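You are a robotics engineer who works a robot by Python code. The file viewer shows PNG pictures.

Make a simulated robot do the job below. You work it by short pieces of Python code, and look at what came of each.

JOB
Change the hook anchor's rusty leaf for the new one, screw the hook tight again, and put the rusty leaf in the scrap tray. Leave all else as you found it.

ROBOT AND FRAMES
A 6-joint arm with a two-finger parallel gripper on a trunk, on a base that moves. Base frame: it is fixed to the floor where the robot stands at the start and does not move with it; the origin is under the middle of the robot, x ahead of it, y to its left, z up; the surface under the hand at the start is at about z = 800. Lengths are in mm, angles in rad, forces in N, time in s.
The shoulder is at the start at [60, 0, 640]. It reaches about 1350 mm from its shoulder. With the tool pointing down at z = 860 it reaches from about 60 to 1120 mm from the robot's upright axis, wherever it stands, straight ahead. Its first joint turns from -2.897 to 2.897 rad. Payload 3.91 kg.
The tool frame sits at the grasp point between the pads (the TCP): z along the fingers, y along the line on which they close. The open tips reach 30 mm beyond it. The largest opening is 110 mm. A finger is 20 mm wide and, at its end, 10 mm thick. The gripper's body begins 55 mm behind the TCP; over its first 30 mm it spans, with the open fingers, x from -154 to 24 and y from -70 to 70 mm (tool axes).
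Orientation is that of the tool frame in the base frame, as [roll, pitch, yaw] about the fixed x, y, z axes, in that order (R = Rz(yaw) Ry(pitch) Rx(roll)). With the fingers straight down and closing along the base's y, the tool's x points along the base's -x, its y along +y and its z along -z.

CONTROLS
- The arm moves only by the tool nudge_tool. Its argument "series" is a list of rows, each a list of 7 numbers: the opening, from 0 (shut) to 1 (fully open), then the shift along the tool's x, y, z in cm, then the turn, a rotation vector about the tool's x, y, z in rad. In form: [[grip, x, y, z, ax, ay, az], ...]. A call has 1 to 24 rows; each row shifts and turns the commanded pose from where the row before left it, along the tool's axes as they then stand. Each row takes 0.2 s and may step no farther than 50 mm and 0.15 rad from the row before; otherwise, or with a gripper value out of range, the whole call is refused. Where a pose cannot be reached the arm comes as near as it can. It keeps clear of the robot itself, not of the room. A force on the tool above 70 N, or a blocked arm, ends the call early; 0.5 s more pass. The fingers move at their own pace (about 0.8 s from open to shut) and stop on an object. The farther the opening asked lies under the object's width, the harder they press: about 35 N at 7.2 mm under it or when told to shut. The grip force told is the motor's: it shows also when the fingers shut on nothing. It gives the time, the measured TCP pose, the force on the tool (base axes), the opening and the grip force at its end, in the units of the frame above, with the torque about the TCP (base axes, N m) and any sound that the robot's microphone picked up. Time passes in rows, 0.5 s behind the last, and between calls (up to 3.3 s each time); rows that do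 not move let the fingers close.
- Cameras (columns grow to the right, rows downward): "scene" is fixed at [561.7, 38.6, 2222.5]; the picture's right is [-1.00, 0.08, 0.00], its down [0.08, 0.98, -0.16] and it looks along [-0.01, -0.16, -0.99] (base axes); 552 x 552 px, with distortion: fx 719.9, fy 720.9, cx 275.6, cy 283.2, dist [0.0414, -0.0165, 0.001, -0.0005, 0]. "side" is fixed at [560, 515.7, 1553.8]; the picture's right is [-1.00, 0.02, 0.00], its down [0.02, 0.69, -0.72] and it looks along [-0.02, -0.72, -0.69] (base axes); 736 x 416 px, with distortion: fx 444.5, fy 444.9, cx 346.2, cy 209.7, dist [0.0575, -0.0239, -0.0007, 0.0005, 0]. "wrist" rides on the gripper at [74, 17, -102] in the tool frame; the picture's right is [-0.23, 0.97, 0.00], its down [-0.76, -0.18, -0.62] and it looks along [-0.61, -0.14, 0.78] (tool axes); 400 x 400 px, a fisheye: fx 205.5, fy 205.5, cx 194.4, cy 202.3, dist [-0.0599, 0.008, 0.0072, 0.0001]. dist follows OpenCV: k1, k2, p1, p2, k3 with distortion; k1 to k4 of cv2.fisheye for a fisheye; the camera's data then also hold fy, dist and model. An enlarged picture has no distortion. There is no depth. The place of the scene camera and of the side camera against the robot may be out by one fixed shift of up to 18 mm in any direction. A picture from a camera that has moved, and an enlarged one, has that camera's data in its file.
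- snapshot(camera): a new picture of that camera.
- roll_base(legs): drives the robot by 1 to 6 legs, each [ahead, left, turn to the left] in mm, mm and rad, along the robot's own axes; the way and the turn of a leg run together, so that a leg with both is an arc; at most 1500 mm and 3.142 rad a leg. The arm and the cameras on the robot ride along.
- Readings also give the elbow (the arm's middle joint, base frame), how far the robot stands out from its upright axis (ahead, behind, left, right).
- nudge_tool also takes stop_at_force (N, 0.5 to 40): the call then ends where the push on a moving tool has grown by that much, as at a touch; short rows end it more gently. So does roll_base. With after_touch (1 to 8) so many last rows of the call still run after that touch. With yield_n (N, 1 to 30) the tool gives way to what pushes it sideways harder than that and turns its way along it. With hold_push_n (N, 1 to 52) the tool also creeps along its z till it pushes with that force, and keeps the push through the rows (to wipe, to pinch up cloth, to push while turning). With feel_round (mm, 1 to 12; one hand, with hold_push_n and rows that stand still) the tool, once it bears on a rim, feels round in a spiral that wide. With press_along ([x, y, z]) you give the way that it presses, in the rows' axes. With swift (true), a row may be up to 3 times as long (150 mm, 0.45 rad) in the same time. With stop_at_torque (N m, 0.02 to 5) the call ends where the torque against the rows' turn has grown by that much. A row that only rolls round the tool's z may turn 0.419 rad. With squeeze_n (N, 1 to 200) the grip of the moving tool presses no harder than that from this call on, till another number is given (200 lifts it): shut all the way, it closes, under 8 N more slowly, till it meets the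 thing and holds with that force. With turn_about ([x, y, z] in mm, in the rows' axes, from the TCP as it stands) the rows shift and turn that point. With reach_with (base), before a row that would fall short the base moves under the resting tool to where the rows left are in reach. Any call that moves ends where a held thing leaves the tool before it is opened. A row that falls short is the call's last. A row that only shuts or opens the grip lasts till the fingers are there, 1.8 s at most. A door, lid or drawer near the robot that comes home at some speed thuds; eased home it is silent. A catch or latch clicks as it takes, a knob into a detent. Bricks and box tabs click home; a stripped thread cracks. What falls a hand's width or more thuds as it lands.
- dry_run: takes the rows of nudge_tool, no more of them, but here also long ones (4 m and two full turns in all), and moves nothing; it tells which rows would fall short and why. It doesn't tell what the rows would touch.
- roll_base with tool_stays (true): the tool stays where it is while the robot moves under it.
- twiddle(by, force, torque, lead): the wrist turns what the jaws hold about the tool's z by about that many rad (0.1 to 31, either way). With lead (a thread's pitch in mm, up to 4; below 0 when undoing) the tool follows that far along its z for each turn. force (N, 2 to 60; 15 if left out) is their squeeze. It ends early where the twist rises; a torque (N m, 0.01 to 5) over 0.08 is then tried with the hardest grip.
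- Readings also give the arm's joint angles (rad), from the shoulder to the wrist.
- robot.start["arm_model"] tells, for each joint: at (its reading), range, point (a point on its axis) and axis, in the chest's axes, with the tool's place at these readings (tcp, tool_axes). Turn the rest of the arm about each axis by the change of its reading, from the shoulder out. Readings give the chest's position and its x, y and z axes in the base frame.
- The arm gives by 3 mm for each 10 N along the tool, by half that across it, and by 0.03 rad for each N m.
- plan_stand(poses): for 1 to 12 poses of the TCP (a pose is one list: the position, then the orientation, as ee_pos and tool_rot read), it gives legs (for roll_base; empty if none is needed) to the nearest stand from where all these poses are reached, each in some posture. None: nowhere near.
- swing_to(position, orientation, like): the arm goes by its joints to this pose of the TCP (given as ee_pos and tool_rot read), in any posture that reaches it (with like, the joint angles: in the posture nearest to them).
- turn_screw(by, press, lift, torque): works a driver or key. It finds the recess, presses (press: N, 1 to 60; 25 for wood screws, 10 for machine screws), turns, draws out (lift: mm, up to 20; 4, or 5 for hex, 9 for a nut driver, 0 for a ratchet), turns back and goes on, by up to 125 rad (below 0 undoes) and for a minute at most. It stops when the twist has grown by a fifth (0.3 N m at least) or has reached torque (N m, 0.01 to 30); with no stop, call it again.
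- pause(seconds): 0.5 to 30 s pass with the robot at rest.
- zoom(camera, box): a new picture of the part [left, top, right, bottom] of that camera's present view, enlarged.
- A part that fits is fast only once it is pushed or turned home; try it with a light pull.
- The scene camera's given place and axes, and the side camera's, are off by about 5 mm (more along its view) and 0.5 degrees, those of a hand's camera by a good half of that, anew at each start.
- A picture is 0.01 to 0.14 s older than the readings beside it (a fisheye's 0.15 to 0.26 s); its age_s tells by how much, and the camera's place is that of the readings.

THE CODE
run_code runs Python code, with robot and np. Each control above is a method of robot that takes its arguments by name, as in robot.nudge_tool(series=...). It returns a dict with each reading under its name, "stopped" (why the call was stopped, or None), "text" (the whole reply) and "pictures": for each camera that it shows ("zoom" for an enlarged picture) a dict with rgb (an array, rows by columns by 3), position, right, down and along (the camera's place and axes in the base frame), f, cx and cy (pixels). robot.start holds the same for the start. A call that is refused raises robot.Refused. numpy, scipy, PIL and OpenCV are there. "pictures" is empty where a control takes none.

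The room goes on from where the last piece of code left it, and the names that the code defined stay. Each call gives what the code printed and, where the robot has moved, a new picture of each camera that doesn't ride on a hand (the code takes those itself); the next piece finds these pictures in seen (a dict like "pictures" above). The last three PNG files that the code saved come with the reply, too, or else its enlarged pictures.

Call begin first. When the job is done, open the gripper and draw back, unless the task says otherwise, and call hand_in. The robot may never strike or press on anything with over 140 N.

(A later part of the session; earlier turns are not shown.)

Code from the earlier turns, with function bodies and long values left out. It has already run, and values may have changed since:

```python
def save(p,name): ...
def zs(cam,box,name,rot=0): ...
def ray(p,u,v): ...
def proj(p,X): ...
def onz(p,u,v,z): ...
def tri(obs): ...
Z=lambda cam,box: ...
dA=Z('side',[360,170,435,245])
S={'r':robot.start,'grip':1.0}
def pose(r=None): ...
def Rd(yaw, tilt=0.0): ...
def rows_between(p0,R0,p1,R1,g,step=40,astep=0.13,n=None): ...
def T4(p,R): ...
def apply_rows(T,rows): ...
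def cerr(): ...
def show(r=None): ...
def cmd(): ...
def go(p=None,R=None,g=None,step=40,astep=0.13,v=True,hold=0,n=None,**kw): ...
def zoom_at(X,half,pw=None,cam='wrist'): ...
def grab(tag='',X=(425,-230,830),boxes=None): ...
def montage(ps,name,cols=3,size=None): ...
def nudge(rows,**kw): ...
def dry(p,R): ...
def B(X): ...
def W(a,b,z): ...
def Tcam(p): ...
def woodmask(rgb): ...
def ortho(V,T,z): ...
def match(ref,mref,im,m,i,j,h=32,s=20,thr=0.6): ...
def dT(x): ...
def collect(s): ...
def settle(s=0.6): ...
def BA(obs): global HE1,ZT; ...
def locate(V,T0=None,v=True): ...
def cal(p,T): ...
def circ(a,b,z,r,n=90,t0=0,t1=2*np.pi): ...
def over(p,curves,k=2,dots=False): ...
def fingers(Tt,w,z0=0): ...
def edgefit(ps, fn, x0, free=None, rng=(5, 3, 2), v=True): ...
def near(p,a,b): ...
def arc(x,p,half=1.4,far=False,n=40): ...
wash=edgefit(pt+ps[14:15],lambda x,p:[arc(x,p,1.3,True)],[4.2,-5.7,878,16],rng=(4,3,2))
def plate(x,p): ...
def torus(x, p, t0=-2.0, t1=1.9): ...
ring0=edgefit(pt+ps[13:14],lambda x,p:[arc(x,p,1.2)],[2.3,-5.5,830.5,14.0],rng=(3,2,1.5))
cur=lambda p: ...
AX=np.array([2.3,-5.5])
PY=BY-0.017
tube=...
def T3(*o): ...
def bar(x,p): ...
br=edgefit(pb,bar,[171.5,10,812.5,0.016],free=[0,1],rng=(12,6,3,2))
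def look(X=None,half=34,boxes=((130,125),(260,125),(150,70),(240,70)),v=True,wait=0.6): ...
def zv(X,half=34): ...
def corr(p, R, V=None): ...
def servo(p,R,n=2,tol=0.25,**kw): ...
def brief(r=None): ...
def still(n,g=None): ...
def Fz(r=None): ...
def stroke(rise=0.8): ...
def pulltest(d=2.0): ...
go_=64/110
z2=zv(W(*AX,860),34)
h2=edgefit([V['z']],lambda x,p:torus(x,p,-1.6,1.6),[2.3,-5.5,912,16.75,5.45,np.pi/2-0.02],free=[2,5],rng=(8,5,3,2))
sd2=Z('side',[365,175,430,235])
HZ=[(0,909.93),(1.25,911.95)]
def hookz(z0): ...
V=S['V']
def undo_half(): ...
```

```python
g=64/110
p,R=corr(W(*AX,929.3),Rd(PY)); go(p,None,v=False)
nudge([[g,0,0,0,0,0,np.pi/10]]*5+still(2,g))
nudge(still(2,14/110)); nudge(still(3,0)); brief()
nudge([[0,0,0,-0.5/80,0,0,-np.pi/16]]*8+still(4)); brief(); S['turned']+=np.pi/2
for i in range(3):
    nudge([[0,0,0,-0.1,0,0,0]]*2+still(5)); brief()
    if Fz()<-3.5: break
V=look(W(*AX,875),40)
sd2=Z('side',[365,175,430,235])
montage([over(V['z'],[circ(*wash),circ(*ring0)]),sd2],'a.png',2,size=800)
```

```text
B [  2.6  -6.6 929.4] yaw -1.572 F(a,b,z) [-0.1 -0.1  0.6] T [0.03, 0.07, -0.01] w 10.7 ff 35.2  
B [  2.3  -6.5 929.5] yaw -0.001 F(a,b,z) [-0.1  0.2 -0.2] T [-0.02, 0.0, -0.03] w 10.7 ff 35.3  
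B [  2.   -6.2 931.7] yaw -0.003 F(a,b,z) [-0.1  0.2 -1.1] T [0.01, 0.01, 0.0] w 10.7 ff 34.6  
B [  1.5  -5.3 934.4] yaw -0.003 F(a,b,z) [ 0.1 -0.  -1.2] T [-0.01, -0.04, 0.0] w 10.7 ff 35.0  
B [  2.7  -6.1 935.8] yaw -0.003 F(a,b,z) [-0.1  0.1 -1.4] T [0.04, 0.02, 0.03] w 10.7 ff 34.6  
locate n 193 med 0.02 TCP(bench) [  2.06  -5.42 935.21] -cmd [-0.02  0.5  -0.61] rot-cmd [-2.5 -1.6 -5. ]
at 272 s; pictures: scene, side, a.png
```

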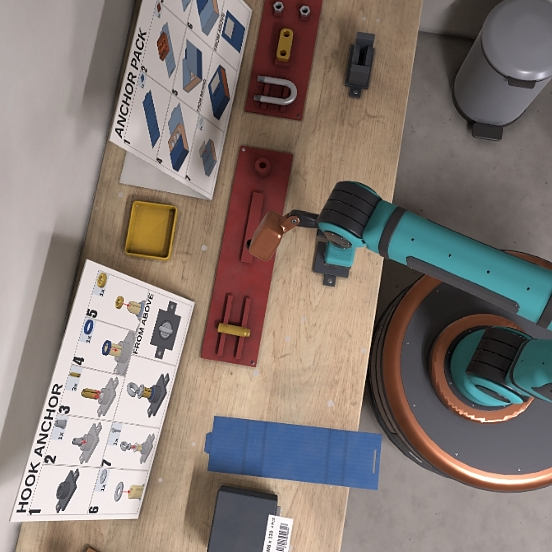

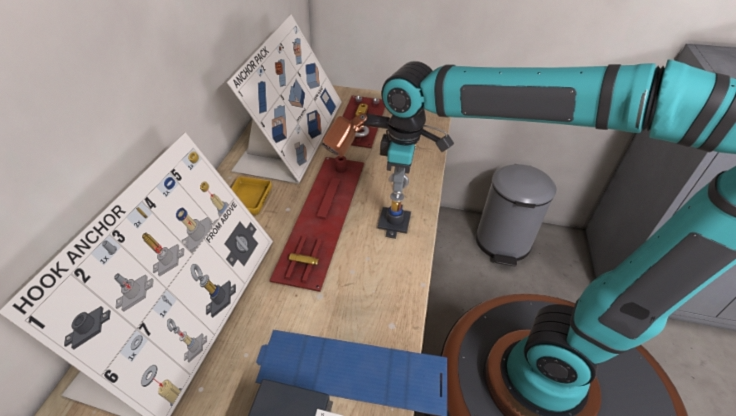

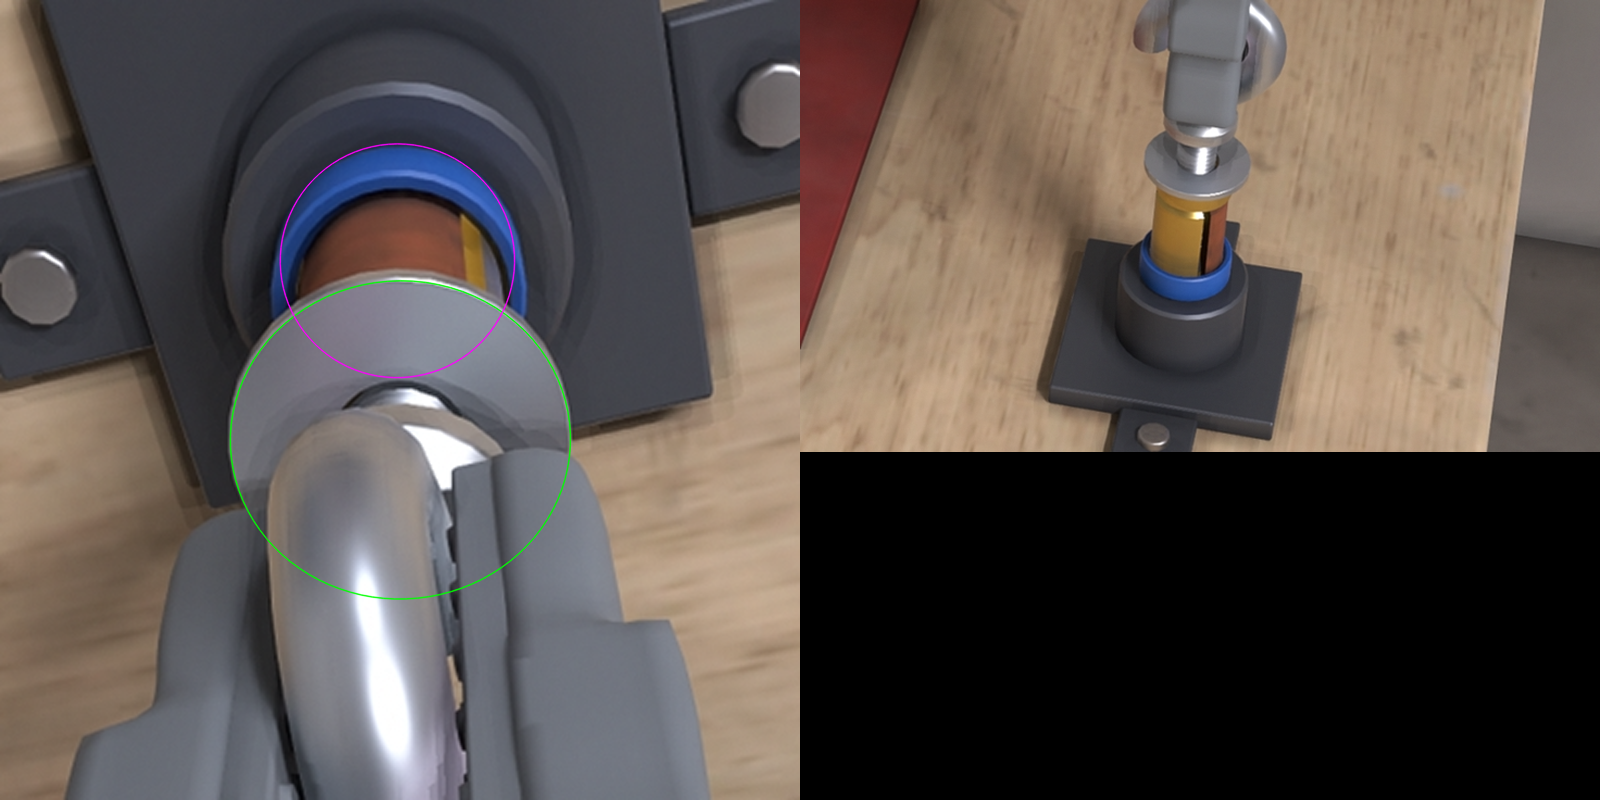

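```python
go(*corr(W(*AX,950),Rd(PY)),step=3,v=False,hold=3); brief()
V=look()
go(*corr(W(*AX,975),Rd(PY)),step=4,v=False,hold=3); brief()
s1=Z('side',[365,165,430,225])
go(*corr(W(*AX,1010),Rd(PY)),step=6,v=False,hold=3); brief()
V=look(W(*AX,890),40)
s2=Z('side',[365,150,430,215])
montage([s1,s2,V['z']],'a.png',2,size=800)
```

```text
B [  2.2  -6.4 950.7] yaw 0.000 F(a,b,z) [-0.3 -0.1 -0.9] T [0.01, -0.02, -0.01] w 10.7 ff 35.6  
locate n 224 med 0.02 TCP(bench) [  2.26  -5.8  950.93] -cmd [-0.06  0.21  0.32] rot-cmd [ 1.   3.8 -6.1]
B [  3.3  -5.8 975.5] yaw -0.001 F(a,b,z) [-0.1  0.3 -1. ] T [-0.01, 0.0, 0.01] w 10.7 ff 35.0  
B [   2.2   -4.8 1008.8] yaw -0.001 F(a,b,z) [-0.1 -0.2 -0.9] T [0.01, -0.05, -0.01] w 10.7 ff 35.0  
locate n 329 med 0.03 TCP(bench) [   1.8    -4.76 1009.52] -cmd [-0.56  0.95 -0.15] rot-cmd [-4.9  1.6 -7.2]
at 279 s; pictures: scene, side, a.png
```

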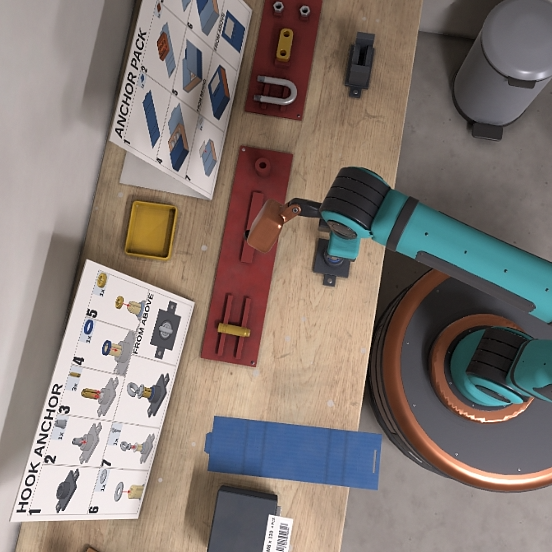

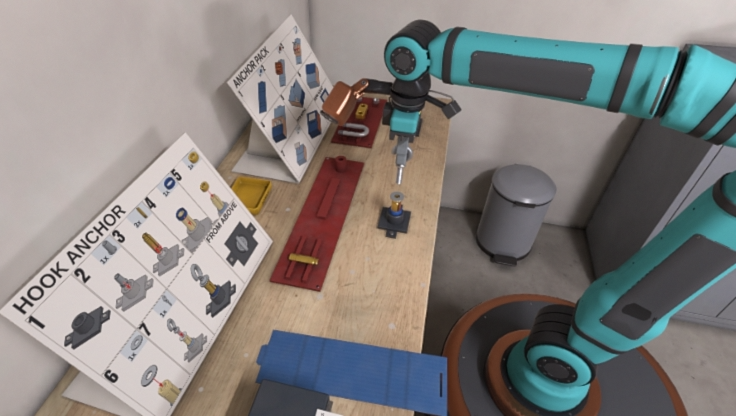

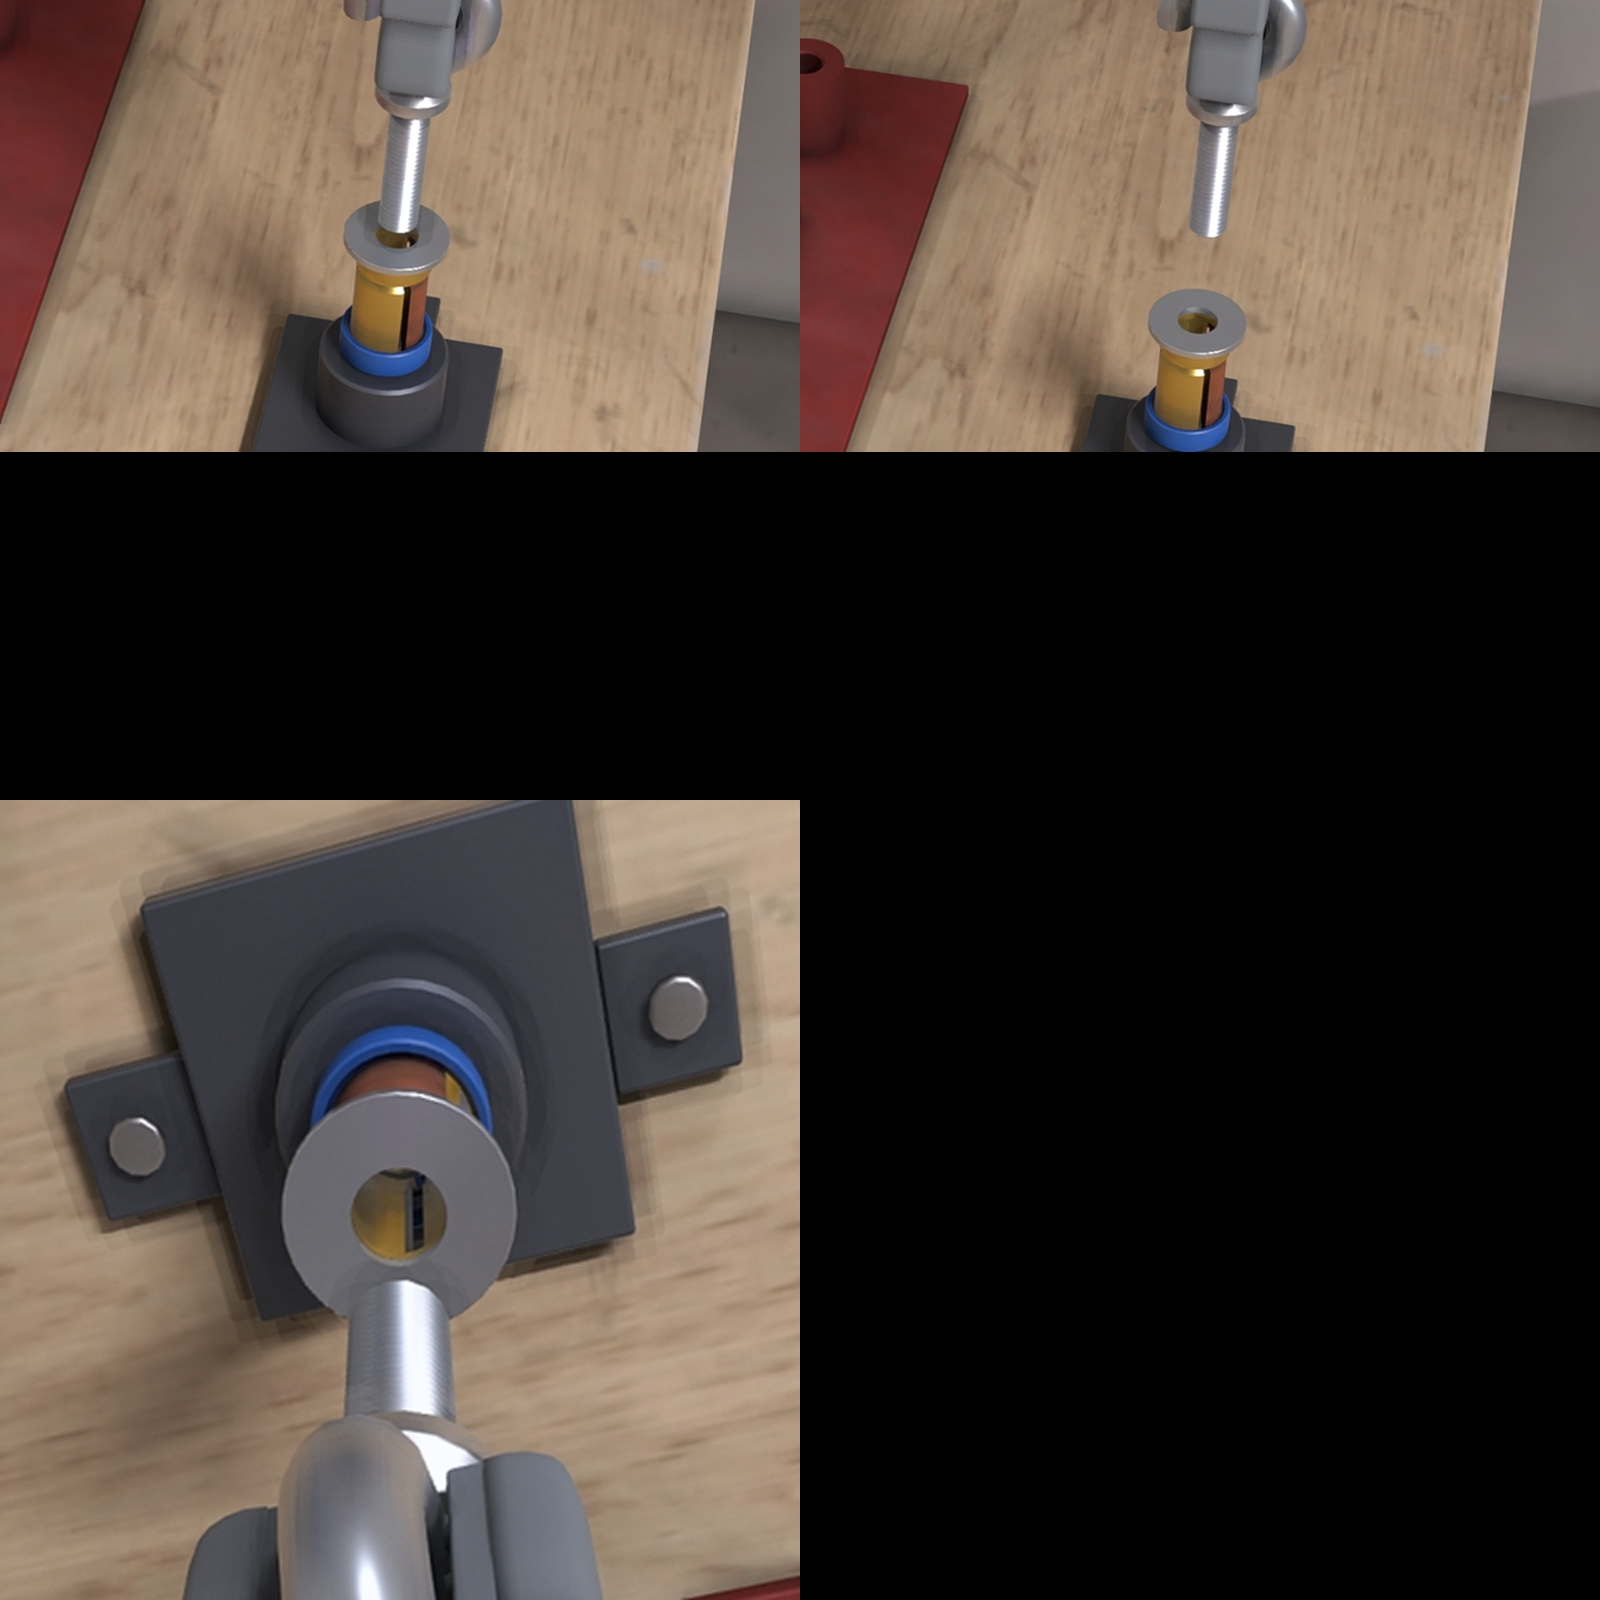

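```python
def tcirc(Tt,x,y,z,r,t0=0,t1=2*np.pi,n=60):
    t=np.linspace(t0,t1,n); P=np.stack([x+r*np.cos(t),y+r*np.sin(t),np.full(n,z)],1); return P@Tt[:3,:3].T+Tt[:3,3]
def tcyl(Tt,x,y,z0,z1,r,n=25):
    c=HE1[:2,3]-[x,y]; a0=np.arctan2(c[1],c[0]); da=np.arccos(r/np.linalg.norm(c)); out=[]
    for s in (-1,1):
        t=a0+s*da; P=np.stack([np.full(n,x+r*np.cos(t)),np.full(n,y+r*np.sin(t)),np.linspace(z0,z1,n)],1); out.append(P@Tt[:3,:3].T+Tt[:3,3])
    return out
go(W(120,-120,1010),Rd(PY+0.8),v=False)
go(W(*tube[:2],945),Rd(PY+np.pi/2),step=20,v=False)
V=servo(W(*tube[:2],942),Rd(PY+np.pi/2),n=1,X=W(*tube[:2],850),half=34)
Tt=V['Tt']; fn=lambda x,p:tcyl(Tt,x[0],x[1],60,88,x[3])+[tcirc(Tt,x[0],x[1],x[2],x[3],-0.9,1.3)]
sh=edgefit([V['z']],fn,[0,0,92,5.9],free=[1,2,3],rng=(8,4,2))
s1=zoom_at(W(*tube[:2],860),22,cam='side')
montage([over(V['z'],fn(sh,0)+[circ(*tube[:4])]),s1],'a.png',2,size=800)
```

```text
locate n 153 med 0.05 TCP(bench) [ 168.17 -162.79  945.44] -cmd [-1.56 -0.16  0.44] rot-cmd [-6.9  3.2 -6.5]
locate n 146 med 0.05 TCP(bench) [ 170.24 -162.63  941.56] -cmd [-1.05 -0.17  0.  ] rot-cmd [-3.8  6.8 -4.4]
servo left [ 0.51 -0.01 -0.44] [3.2 3.6 2.1]
fit [ 0.   -0.21 89.31  5.88] n 106 med px 0.20
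at 284 s; pictures: scene, side, a.png
```

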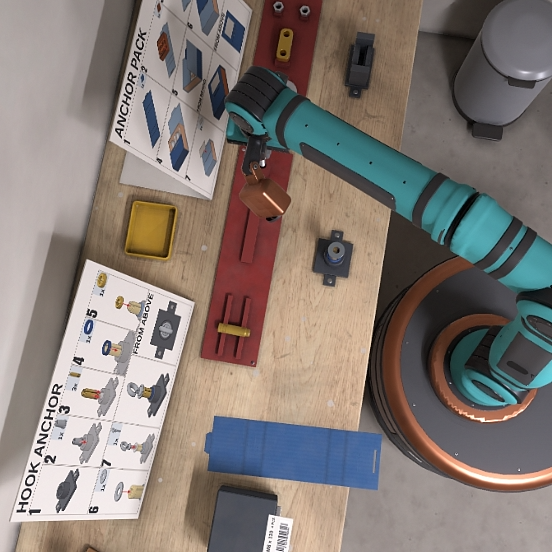

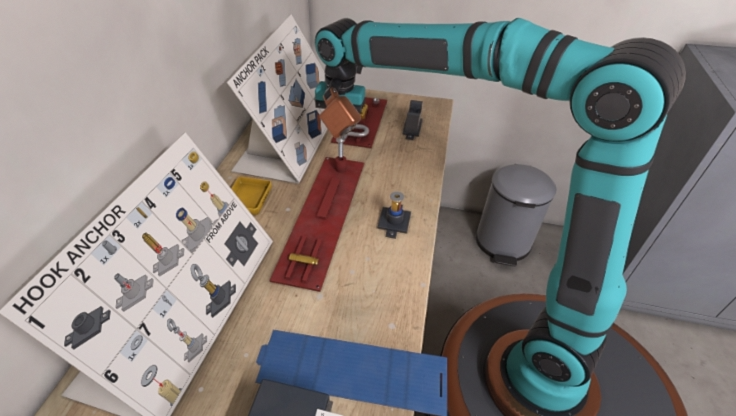

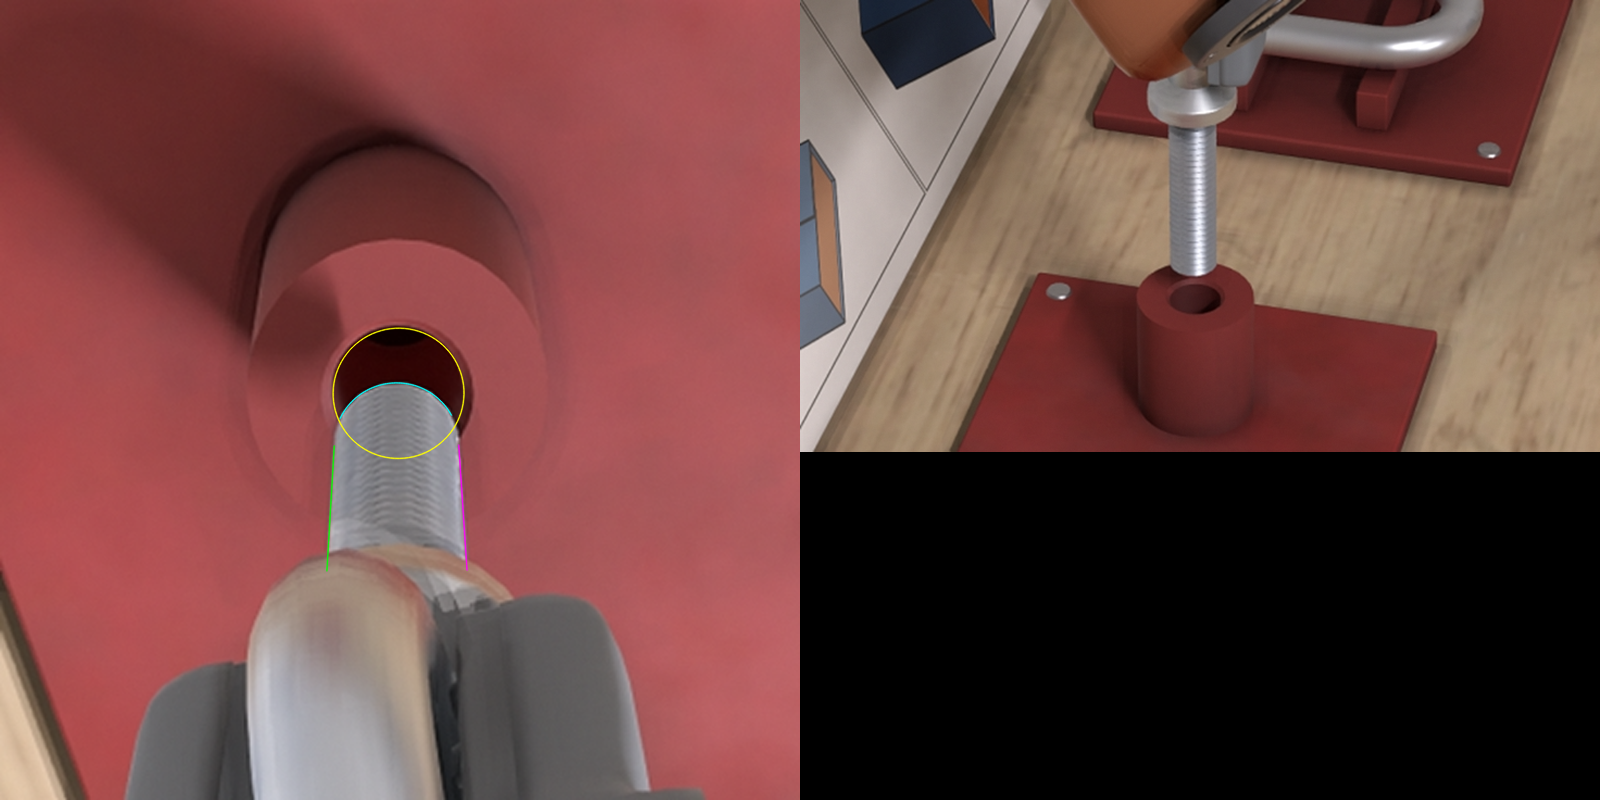

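```python
p,R=corr(W(tube[0]-0.2,tube[1],924),Rd(PY+np.pi/2)); go(p,None,step=2,v=False,stop_at_force=4,hold=2); brief()
if not S['r']['stopped']:
    V=look()
    p,R=corr(W(*tube[:2],888),Rd(PY+np.pi/2)); go(p,None,step=2,v=False,stop_at_force=4); brief()
V=look(W(*tube[:2],850)); brief()
s1=zoom_at(W(*tube[:2],860),22,cam='side')
montage([V['z'],s1],'a.png',2,size=700)
```

```text
B [ 171.3 -162.4  923.5] yaw 1.571 F(a,b,z) [-0.3  0.  -1.5] T [-0.05, 0.0, -0.01] w 10.7 ff 34.9  
locate n 128 med 0.05 TCP(bench) [ 169.75 -162.64  923.42] -cmd [-0.83 -0.18 -0.58] rot-cmd [-3.7  6.8 -4.5]
B [ 170.1 -162.3  897.9] yaw 1.571 F(a,b,z) [ 0.8 -0.3 -1.9] T [-0.03, -0.02, 0.03] w 10.7 ff 34.8 stopped in row 16: the force on the tool changed by as much as was asked; the commanded pose now lies on the row's line, as far along as the tool got ["stopped in row 16: the force on the tool changed by as much as was asked; the commanded pose now lies on the row's line, as far along as the tool got"]
locate n 100 med 0.05 TCP(bench) [ 169.26 -162.44  898.31] -cmd [-0.8  -0.18  0.41] rot-cmd [-1.6  1.1  2.2]
B [ 170.  -162.3  898. ] yaw 1.571 F(a,b,z) [ 0.2 -0.1 -1. ] T [0.01, 0.02, 0.01] w 10.7 ff 34.3
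at 292 s; pictures: scene, side, a.png
```

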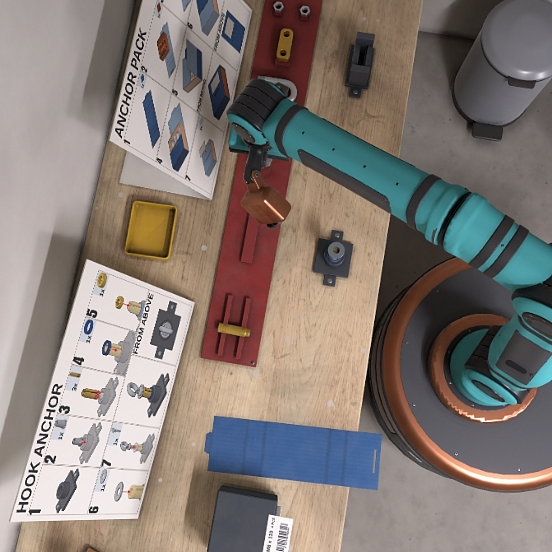

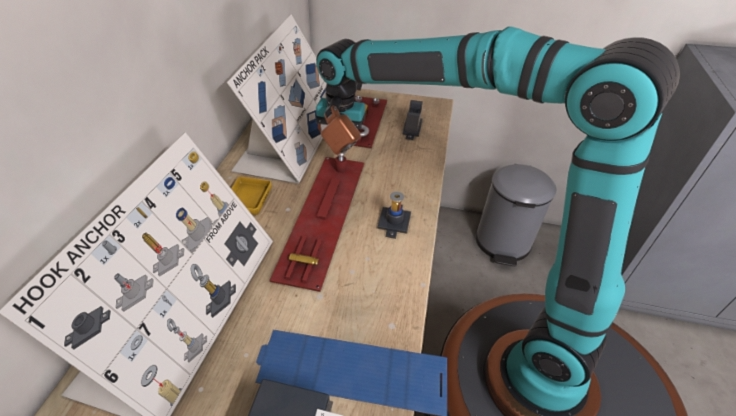

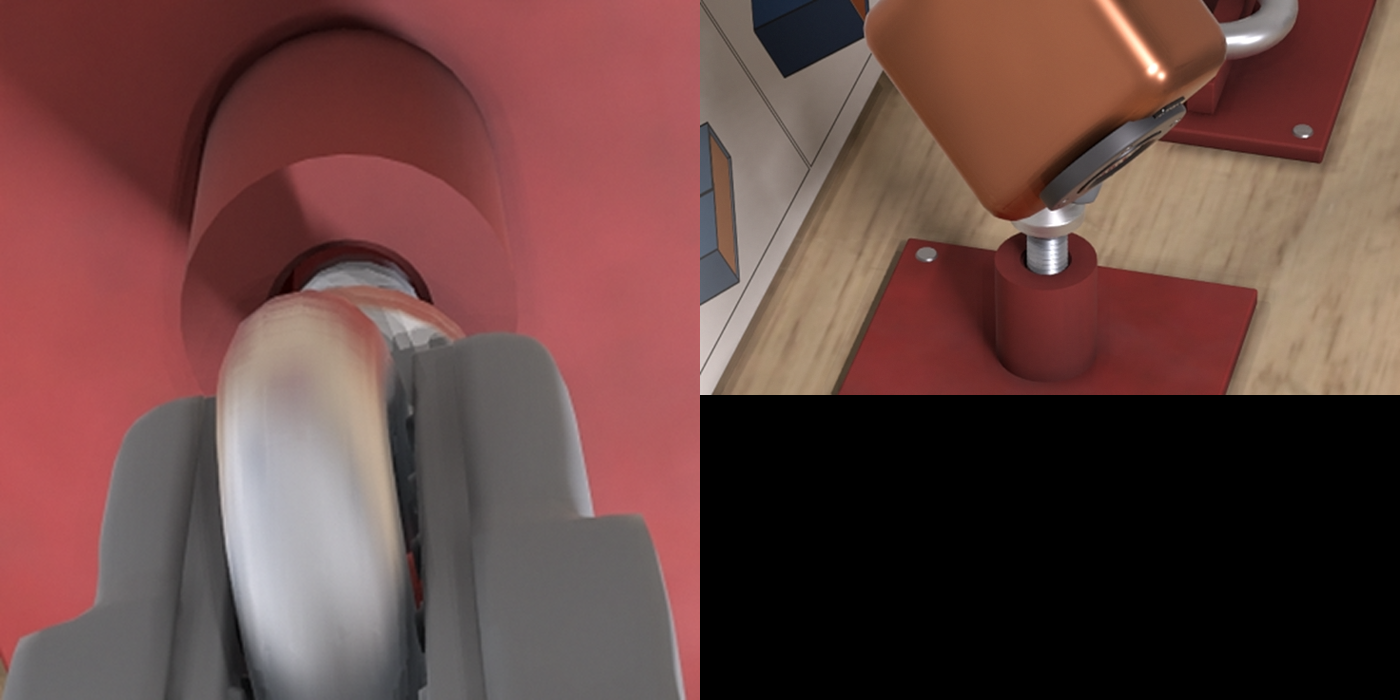

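```python
_brief=brief
def brief(r=None):
    r=dict(r or S['r']); 
    if r['stopped']:
        r['text']='\n'.join(l for l in r['text'].split('\n') if not l.startswith('stopped')); r['stopped']=r['stopped'][:60]
    _brief(r)
nudge([[0,0,0,0.07,0,0,0]]*2+still(4)); brief()
V=look()
nudge(still(2,16/110)); nudge(still(2,40/110)); brief()
V=look(W(*tube[:2],875),45)
HOOKPARK=V
go(*corr(W(*tube[:2],990),Rd(PY+np.pi/2)),step=15,v=False)
go(W(*AX,990),Rd(PY+np.pi/2),g=46/110,v=False)
go(W(*AX,930),Rd(PY+np.pi/2),step=20,v=False)
V=servo(W(*AX,925),Rd(PY+np.pi/2),n=1,X=W(*AX,875))
w2=edgefit([V['z']],lambda x,p:[arc(x,p,1.5,True),circ(x[0],x[1],x[2],x[4],40,near(p,*AX)-1.2,near(p,*AX)+1.2)],[2.3,-5.5,878.8,15.85,6.5],free=[0,1,3,4],rng=(5,3,2))
montage([HOOKPARK['z'],over(V['z'],[circ(*w2[:4]),circ(*w2[:3],w2[4])])],'a.png',2,size=700)
```

```text
B [ 169.8 -162.6  897.8] yaw 1.571 F(a,b,z) [ 0.4 -0.   3.1] T [-0.05, 0.03, -0.03] w 10.7 ff 35.1  
locate n 101 med 0.05 TCP(bench) [ 169.21 -162.75  898.21] -cmd [-0.84 -0.49  1.71] rot-cmd [-3.2  0.4  2.2]
B [ 170.5 -163.3  898.1] yaw 1.571 F(a,b,z) [-0.2 -0.1  0.2] T [-0.01, 0.0, -0.01] w 39.8 ff 0.1  
locate n 92 med 0.05 TCP(bench) [ 169.32 -163.23  898.25] -cmd [-0.73 -0.97  1.75] rot-cmd [-0.2  3.3  2.3]
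locate n 131 med 0.04 TCP(bench) [  0.7   -6.58 929.27] -cmd [-1.6  -1.08 -0.73] rot-cmd [ 0.7 -6.6  2.5]
locate n 127 med 0.04 TCP(bench) [  2.5   -6.14 925.47] -cmd [-1.4  -1.71 -0.26] rot-cmd [ 2.6 -3.4  4.9]
servo left [ 0.2  -0.64  0.47] [1.9 3.2 2.5]
fit [  2.15  -5.5  878.8   15.81   6.54] n 79 med px 0.24
at 303 s; pictures: scene, side, a.png
```

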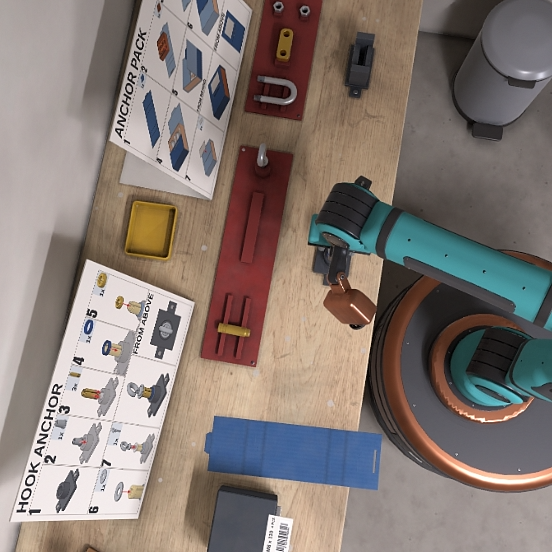

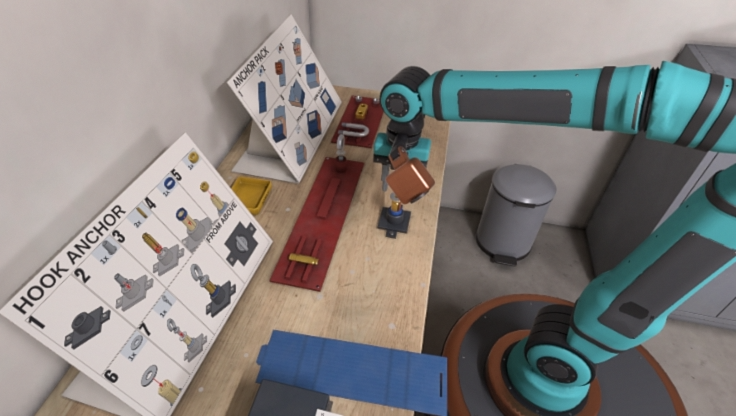

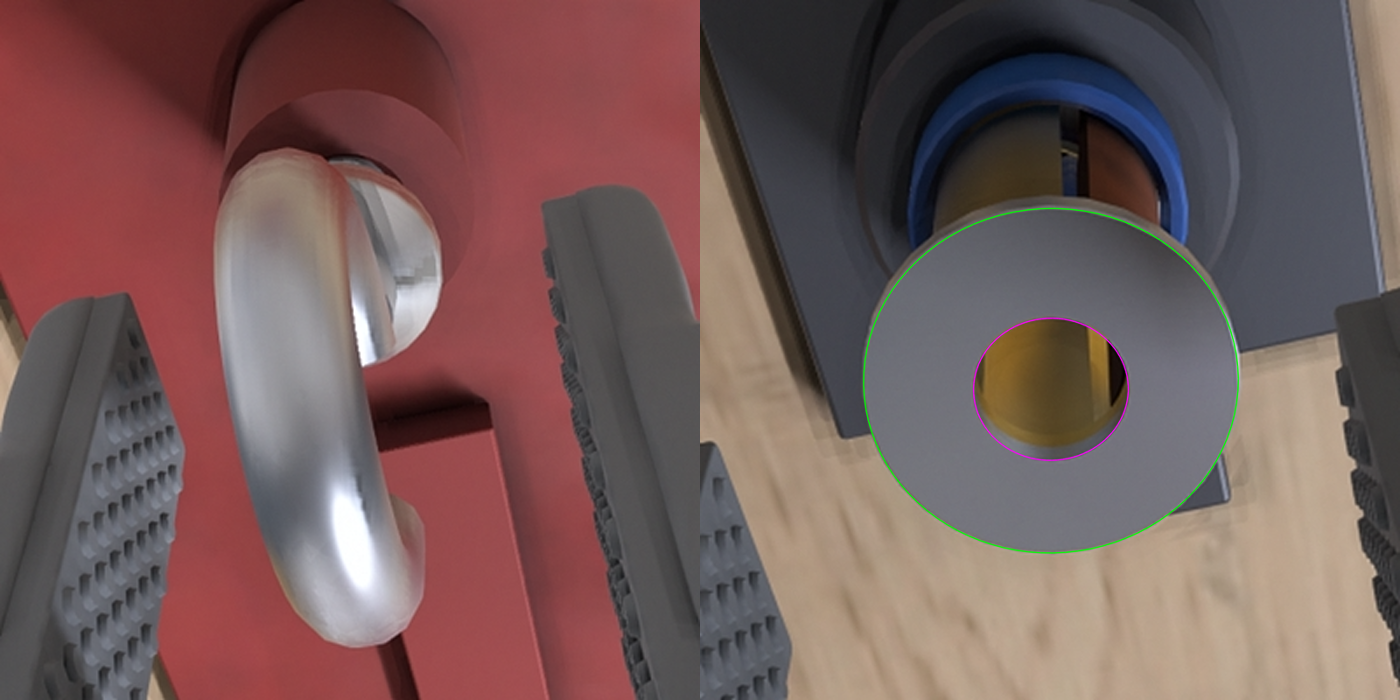

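```python
R90=Rd(PY+np.pi/2)
go(corr(W(2.2,-5.5,903),R90)[0],None,step=5,v=False)
V=servo(W(2.2,-5.5,903),R90,n=2,tol=0.35)
nudge(still(2,35/110)); brief()
nudge(still(6,0),squeeze_n=12); brief()
nudge([[0,0,0,-0.2,0,0,0]]*5+still(3)); brief()
V=look(W(*AX,880))
montage([V['z']],'a.png',1,size=700)
```

```text
locate n 113 med 0.05 TCP(bench) [  3.17  -5.63 903.07] -cmd [-0.43 -1.84 -0.19] rot-cmd [ 2.6 -2.4  5. ]
locate n 104 med 0.05 TCP(bench) [  1.63  -4.92 903.06] -cmd [-1.   -1.27 -0.14] rot-cmd [-4.5 -5.7  7.4]
locate n 107 med 0.05 TCP(bench) [  1.69  -5.47 903.  ] -cmd [-1.5  -1.24 -0.14] rot-cmd [-2.5 -8.6  1.1]
servo left [-0.51  0.03 -0.  ] [ 2.  -2.9 -6.4]
B [  2.   -6.1 903.8] yaw 1.563 F(a,b,z) [-0.2 -0.   0.1] T [0.0, 0.0, -0.01] w 34.5 ff 0.1  
B [  3.2  -6.3 903. ] yaw 1.564 F(a,b,z) [-0.2 -0.1  0.1] T [0.03, -0.01, 0.01] w 30.8 ff 9.7  
B [  3.2  -4.8 911.8] yaw 1.564 F(a,b,z) [ 0.2  0.1 -0.2] T [0.0, -0.02, -0.03] w 30.8 ff 8.9  
locate n 116 med 0.04 TCP(bench) [  2.46  -6.07 912.33] -cmd [-0.8  -1.81 -0.8 ] rot-cmd [-1.1 -5.7  1.1]
at 312 s; pictures: scene, side, a.png
```

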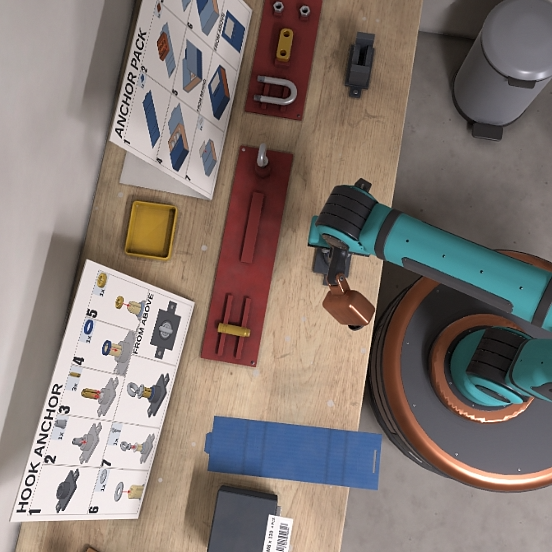

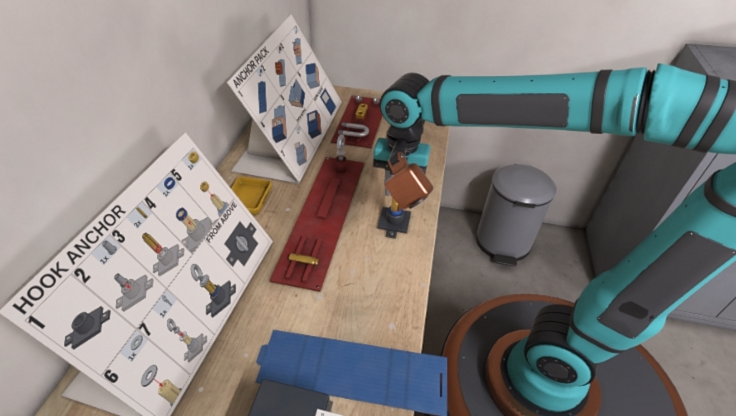

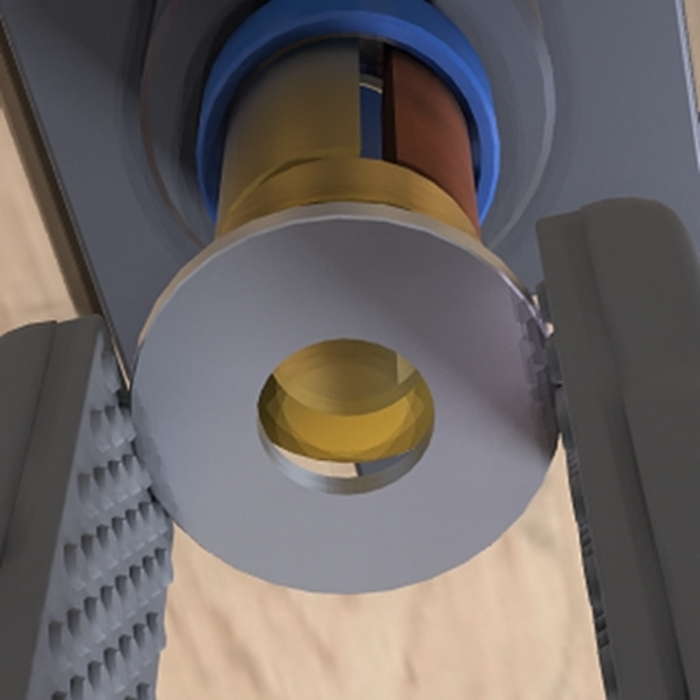

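```python
def bar_a(b): return br[0]+0.016*(b+40)
go(corr(W(*AX,950),R90)[0],None,step=10,v=False)
PW=(bar_a(12),12)
go(W(*PW,950),R90,step=25,v=False)
go(W(*PW,855),R90,step=20,v=False)
V=servo(W(*PW,850),R90,n=1,X=W(*PW,820))
p=corr(W(*PW,835),R90)[0]; go(p,None,step=1,v=False,stop_at_force=2.5); brief()
V2=look(W(*PW,815)); brief()
montage([V['z'],V2['z']],'a.png',2,size=700)
```

```text
locate n 18 med 0.07 TCP(bench) [172.39  10.48 855.59] -cmd [-0.59 -1.52  0.59] rot-cmd [ 3.6 -4.1  1.5]
locate n 15 med 0.08 TCP(bench) [173.04  12.99 849.8 ] -cmd [-0.53 -0.53  0.39] rot-cmd [-0.4 -4.6  3.1]
servo left [ 0.06  0.99 -0.2 ] [-4.1 -0.5  1.6]
B [173.2  12.1 842.1] yaw 1.572 F(a,b,z) [ 0.1 -1.  -0.6] T [0.03, -0.01, 0.03] w 30.5 ff 9.9 stopped in row 12: the force on the tool changed by as much  
locate n 9 med 0.08 TCP(bench) [172.35  11.8  840.8 ] -cmd [-0.83 -0.25 -1.3 ] rot-cmd [ 1.1 -0.4  0.6]
B [173.1  12.  842.1] yaw 1.572 F(a,b,z) [0.1 0.1 0.6] T [-0.05, 0.05, 0.01] w 30.5 ff 10.0
at 322 s; pictures: scene, side, a.png
```

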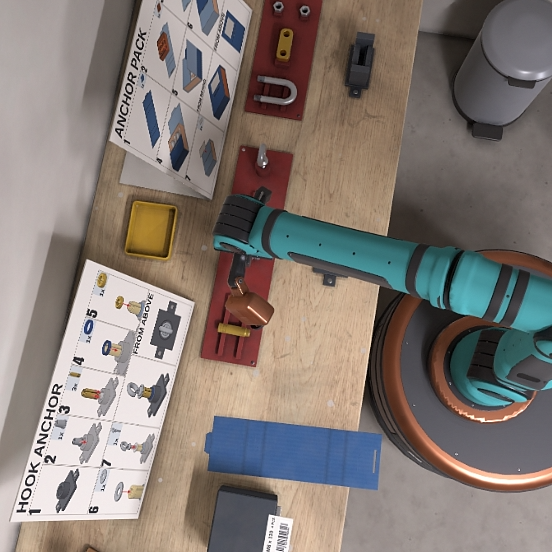

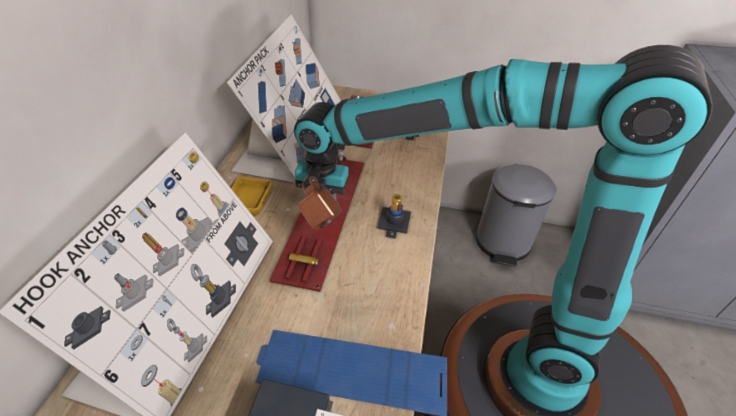

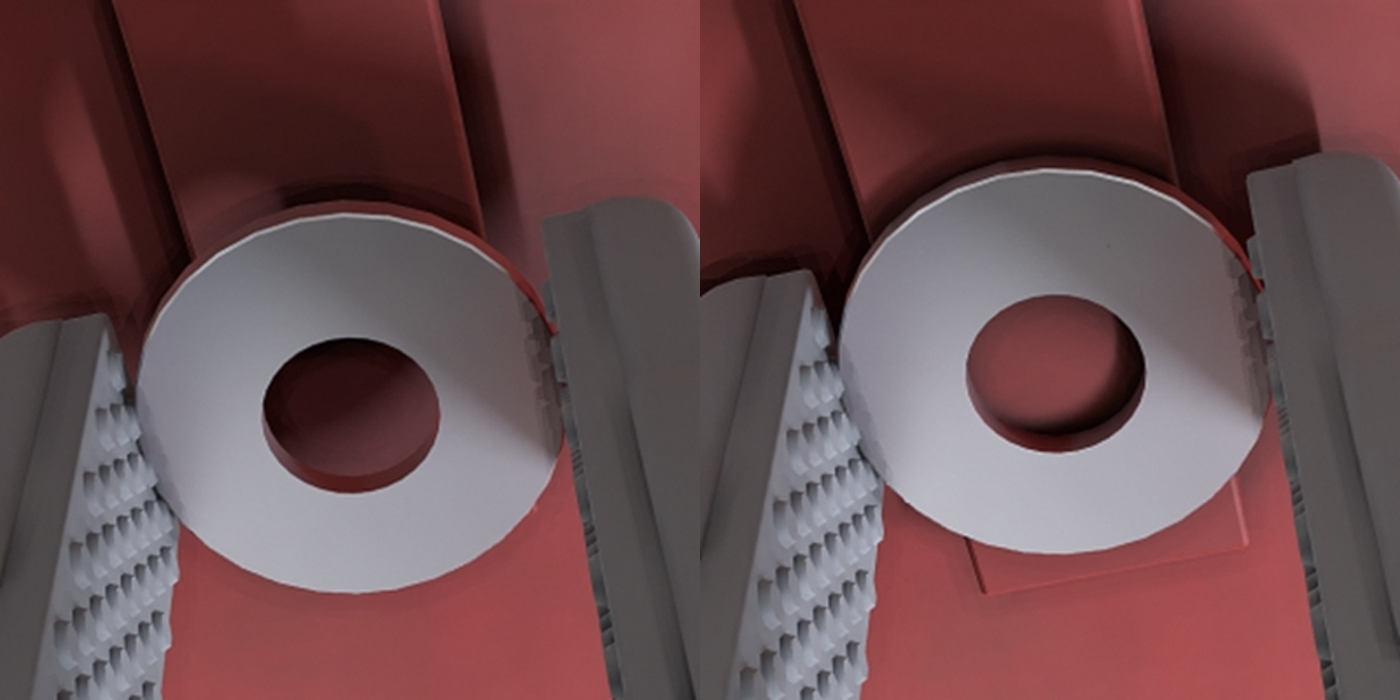

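```python
nudge([[0,0,0,0.06,0,0,0]]+still(4)); brief()
nudge(still(2,36/110)); nudge(still(2,44/110)); brief()
MB=((75,150),(310,110),(105,80),(280,60))
nudge([[44/110,0,0,-0.5,0,0,0]]*4)
V=look(W(*PW,815),boxes=MB)
wb=edgefit([V['z']],lambda x,p:[arc(x,p,1.5,True),circ(x[0],x[1],x[2],x[4],40,near(p,*PW)-1.2,near(p,*PW)+1.2)],[*PW,816,15.83,6.54],free=[0,1,2],rng=(12,6,3,2))
im1=over(V['z'],[circ(*wb[:4])])
go(W(*PW,950),R90,step=20,v=False)
go(W(*AX,950),R90,g=40/110,step=30,v=False)
go(W(*AX,925),R90,step=20,v=False)
V=servo(W(*AX,922),R90,n=1,X=W(*AX,868))
s1=zoom_at(W(*AX,850),22,cam='side')
montage([im1,over(V['z'],[circ(*AX,876.3,11.5),circ(*AX,869,11.5)]),s1],'a.png',2,size=800)
```

```text
B [173.1  12.  842.1] yaw 1.572 F(a,b,z) [0.2 0.2 0.2] T [-0.01, 0.02, 0.04] w 30.5 ff 10.3  
B [173.7  11.7 839.8] yaw 1.572 F(a,b,z) [-0.1 -0.  -0.4] T [0.0, 0.01, 0.04] w 43.6 ff 0.1  
locate n 59 med 0.07 TCP(bench) [172.17  11.3  860.72] -cmd [-0.96 -0.84 -0.78] rot-cmd [3.4 0.3 0.9]
fit [172.46  12.09 816.63  15.83   6.54] n 80 med px 0.21
locate n 126 med 0.04 TCP(bench) [  1.49  -5.83 924.09] -cmd [-0.81 -0.33 -0.91] rot-cmd [-2.2 -0.1  1.8]
locate n 126 med 0.05 TCP(bench) [  2.29  -4.99 922.04] -cmd [-0.82  0.18 -0.87] rot-cmd [-4.5 -0.3  3.6]
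servo left [-0.01  0.51  0.04] [-2.3 -0.2  1.8]
at 333 s; pictures: scene, side, a.png
```

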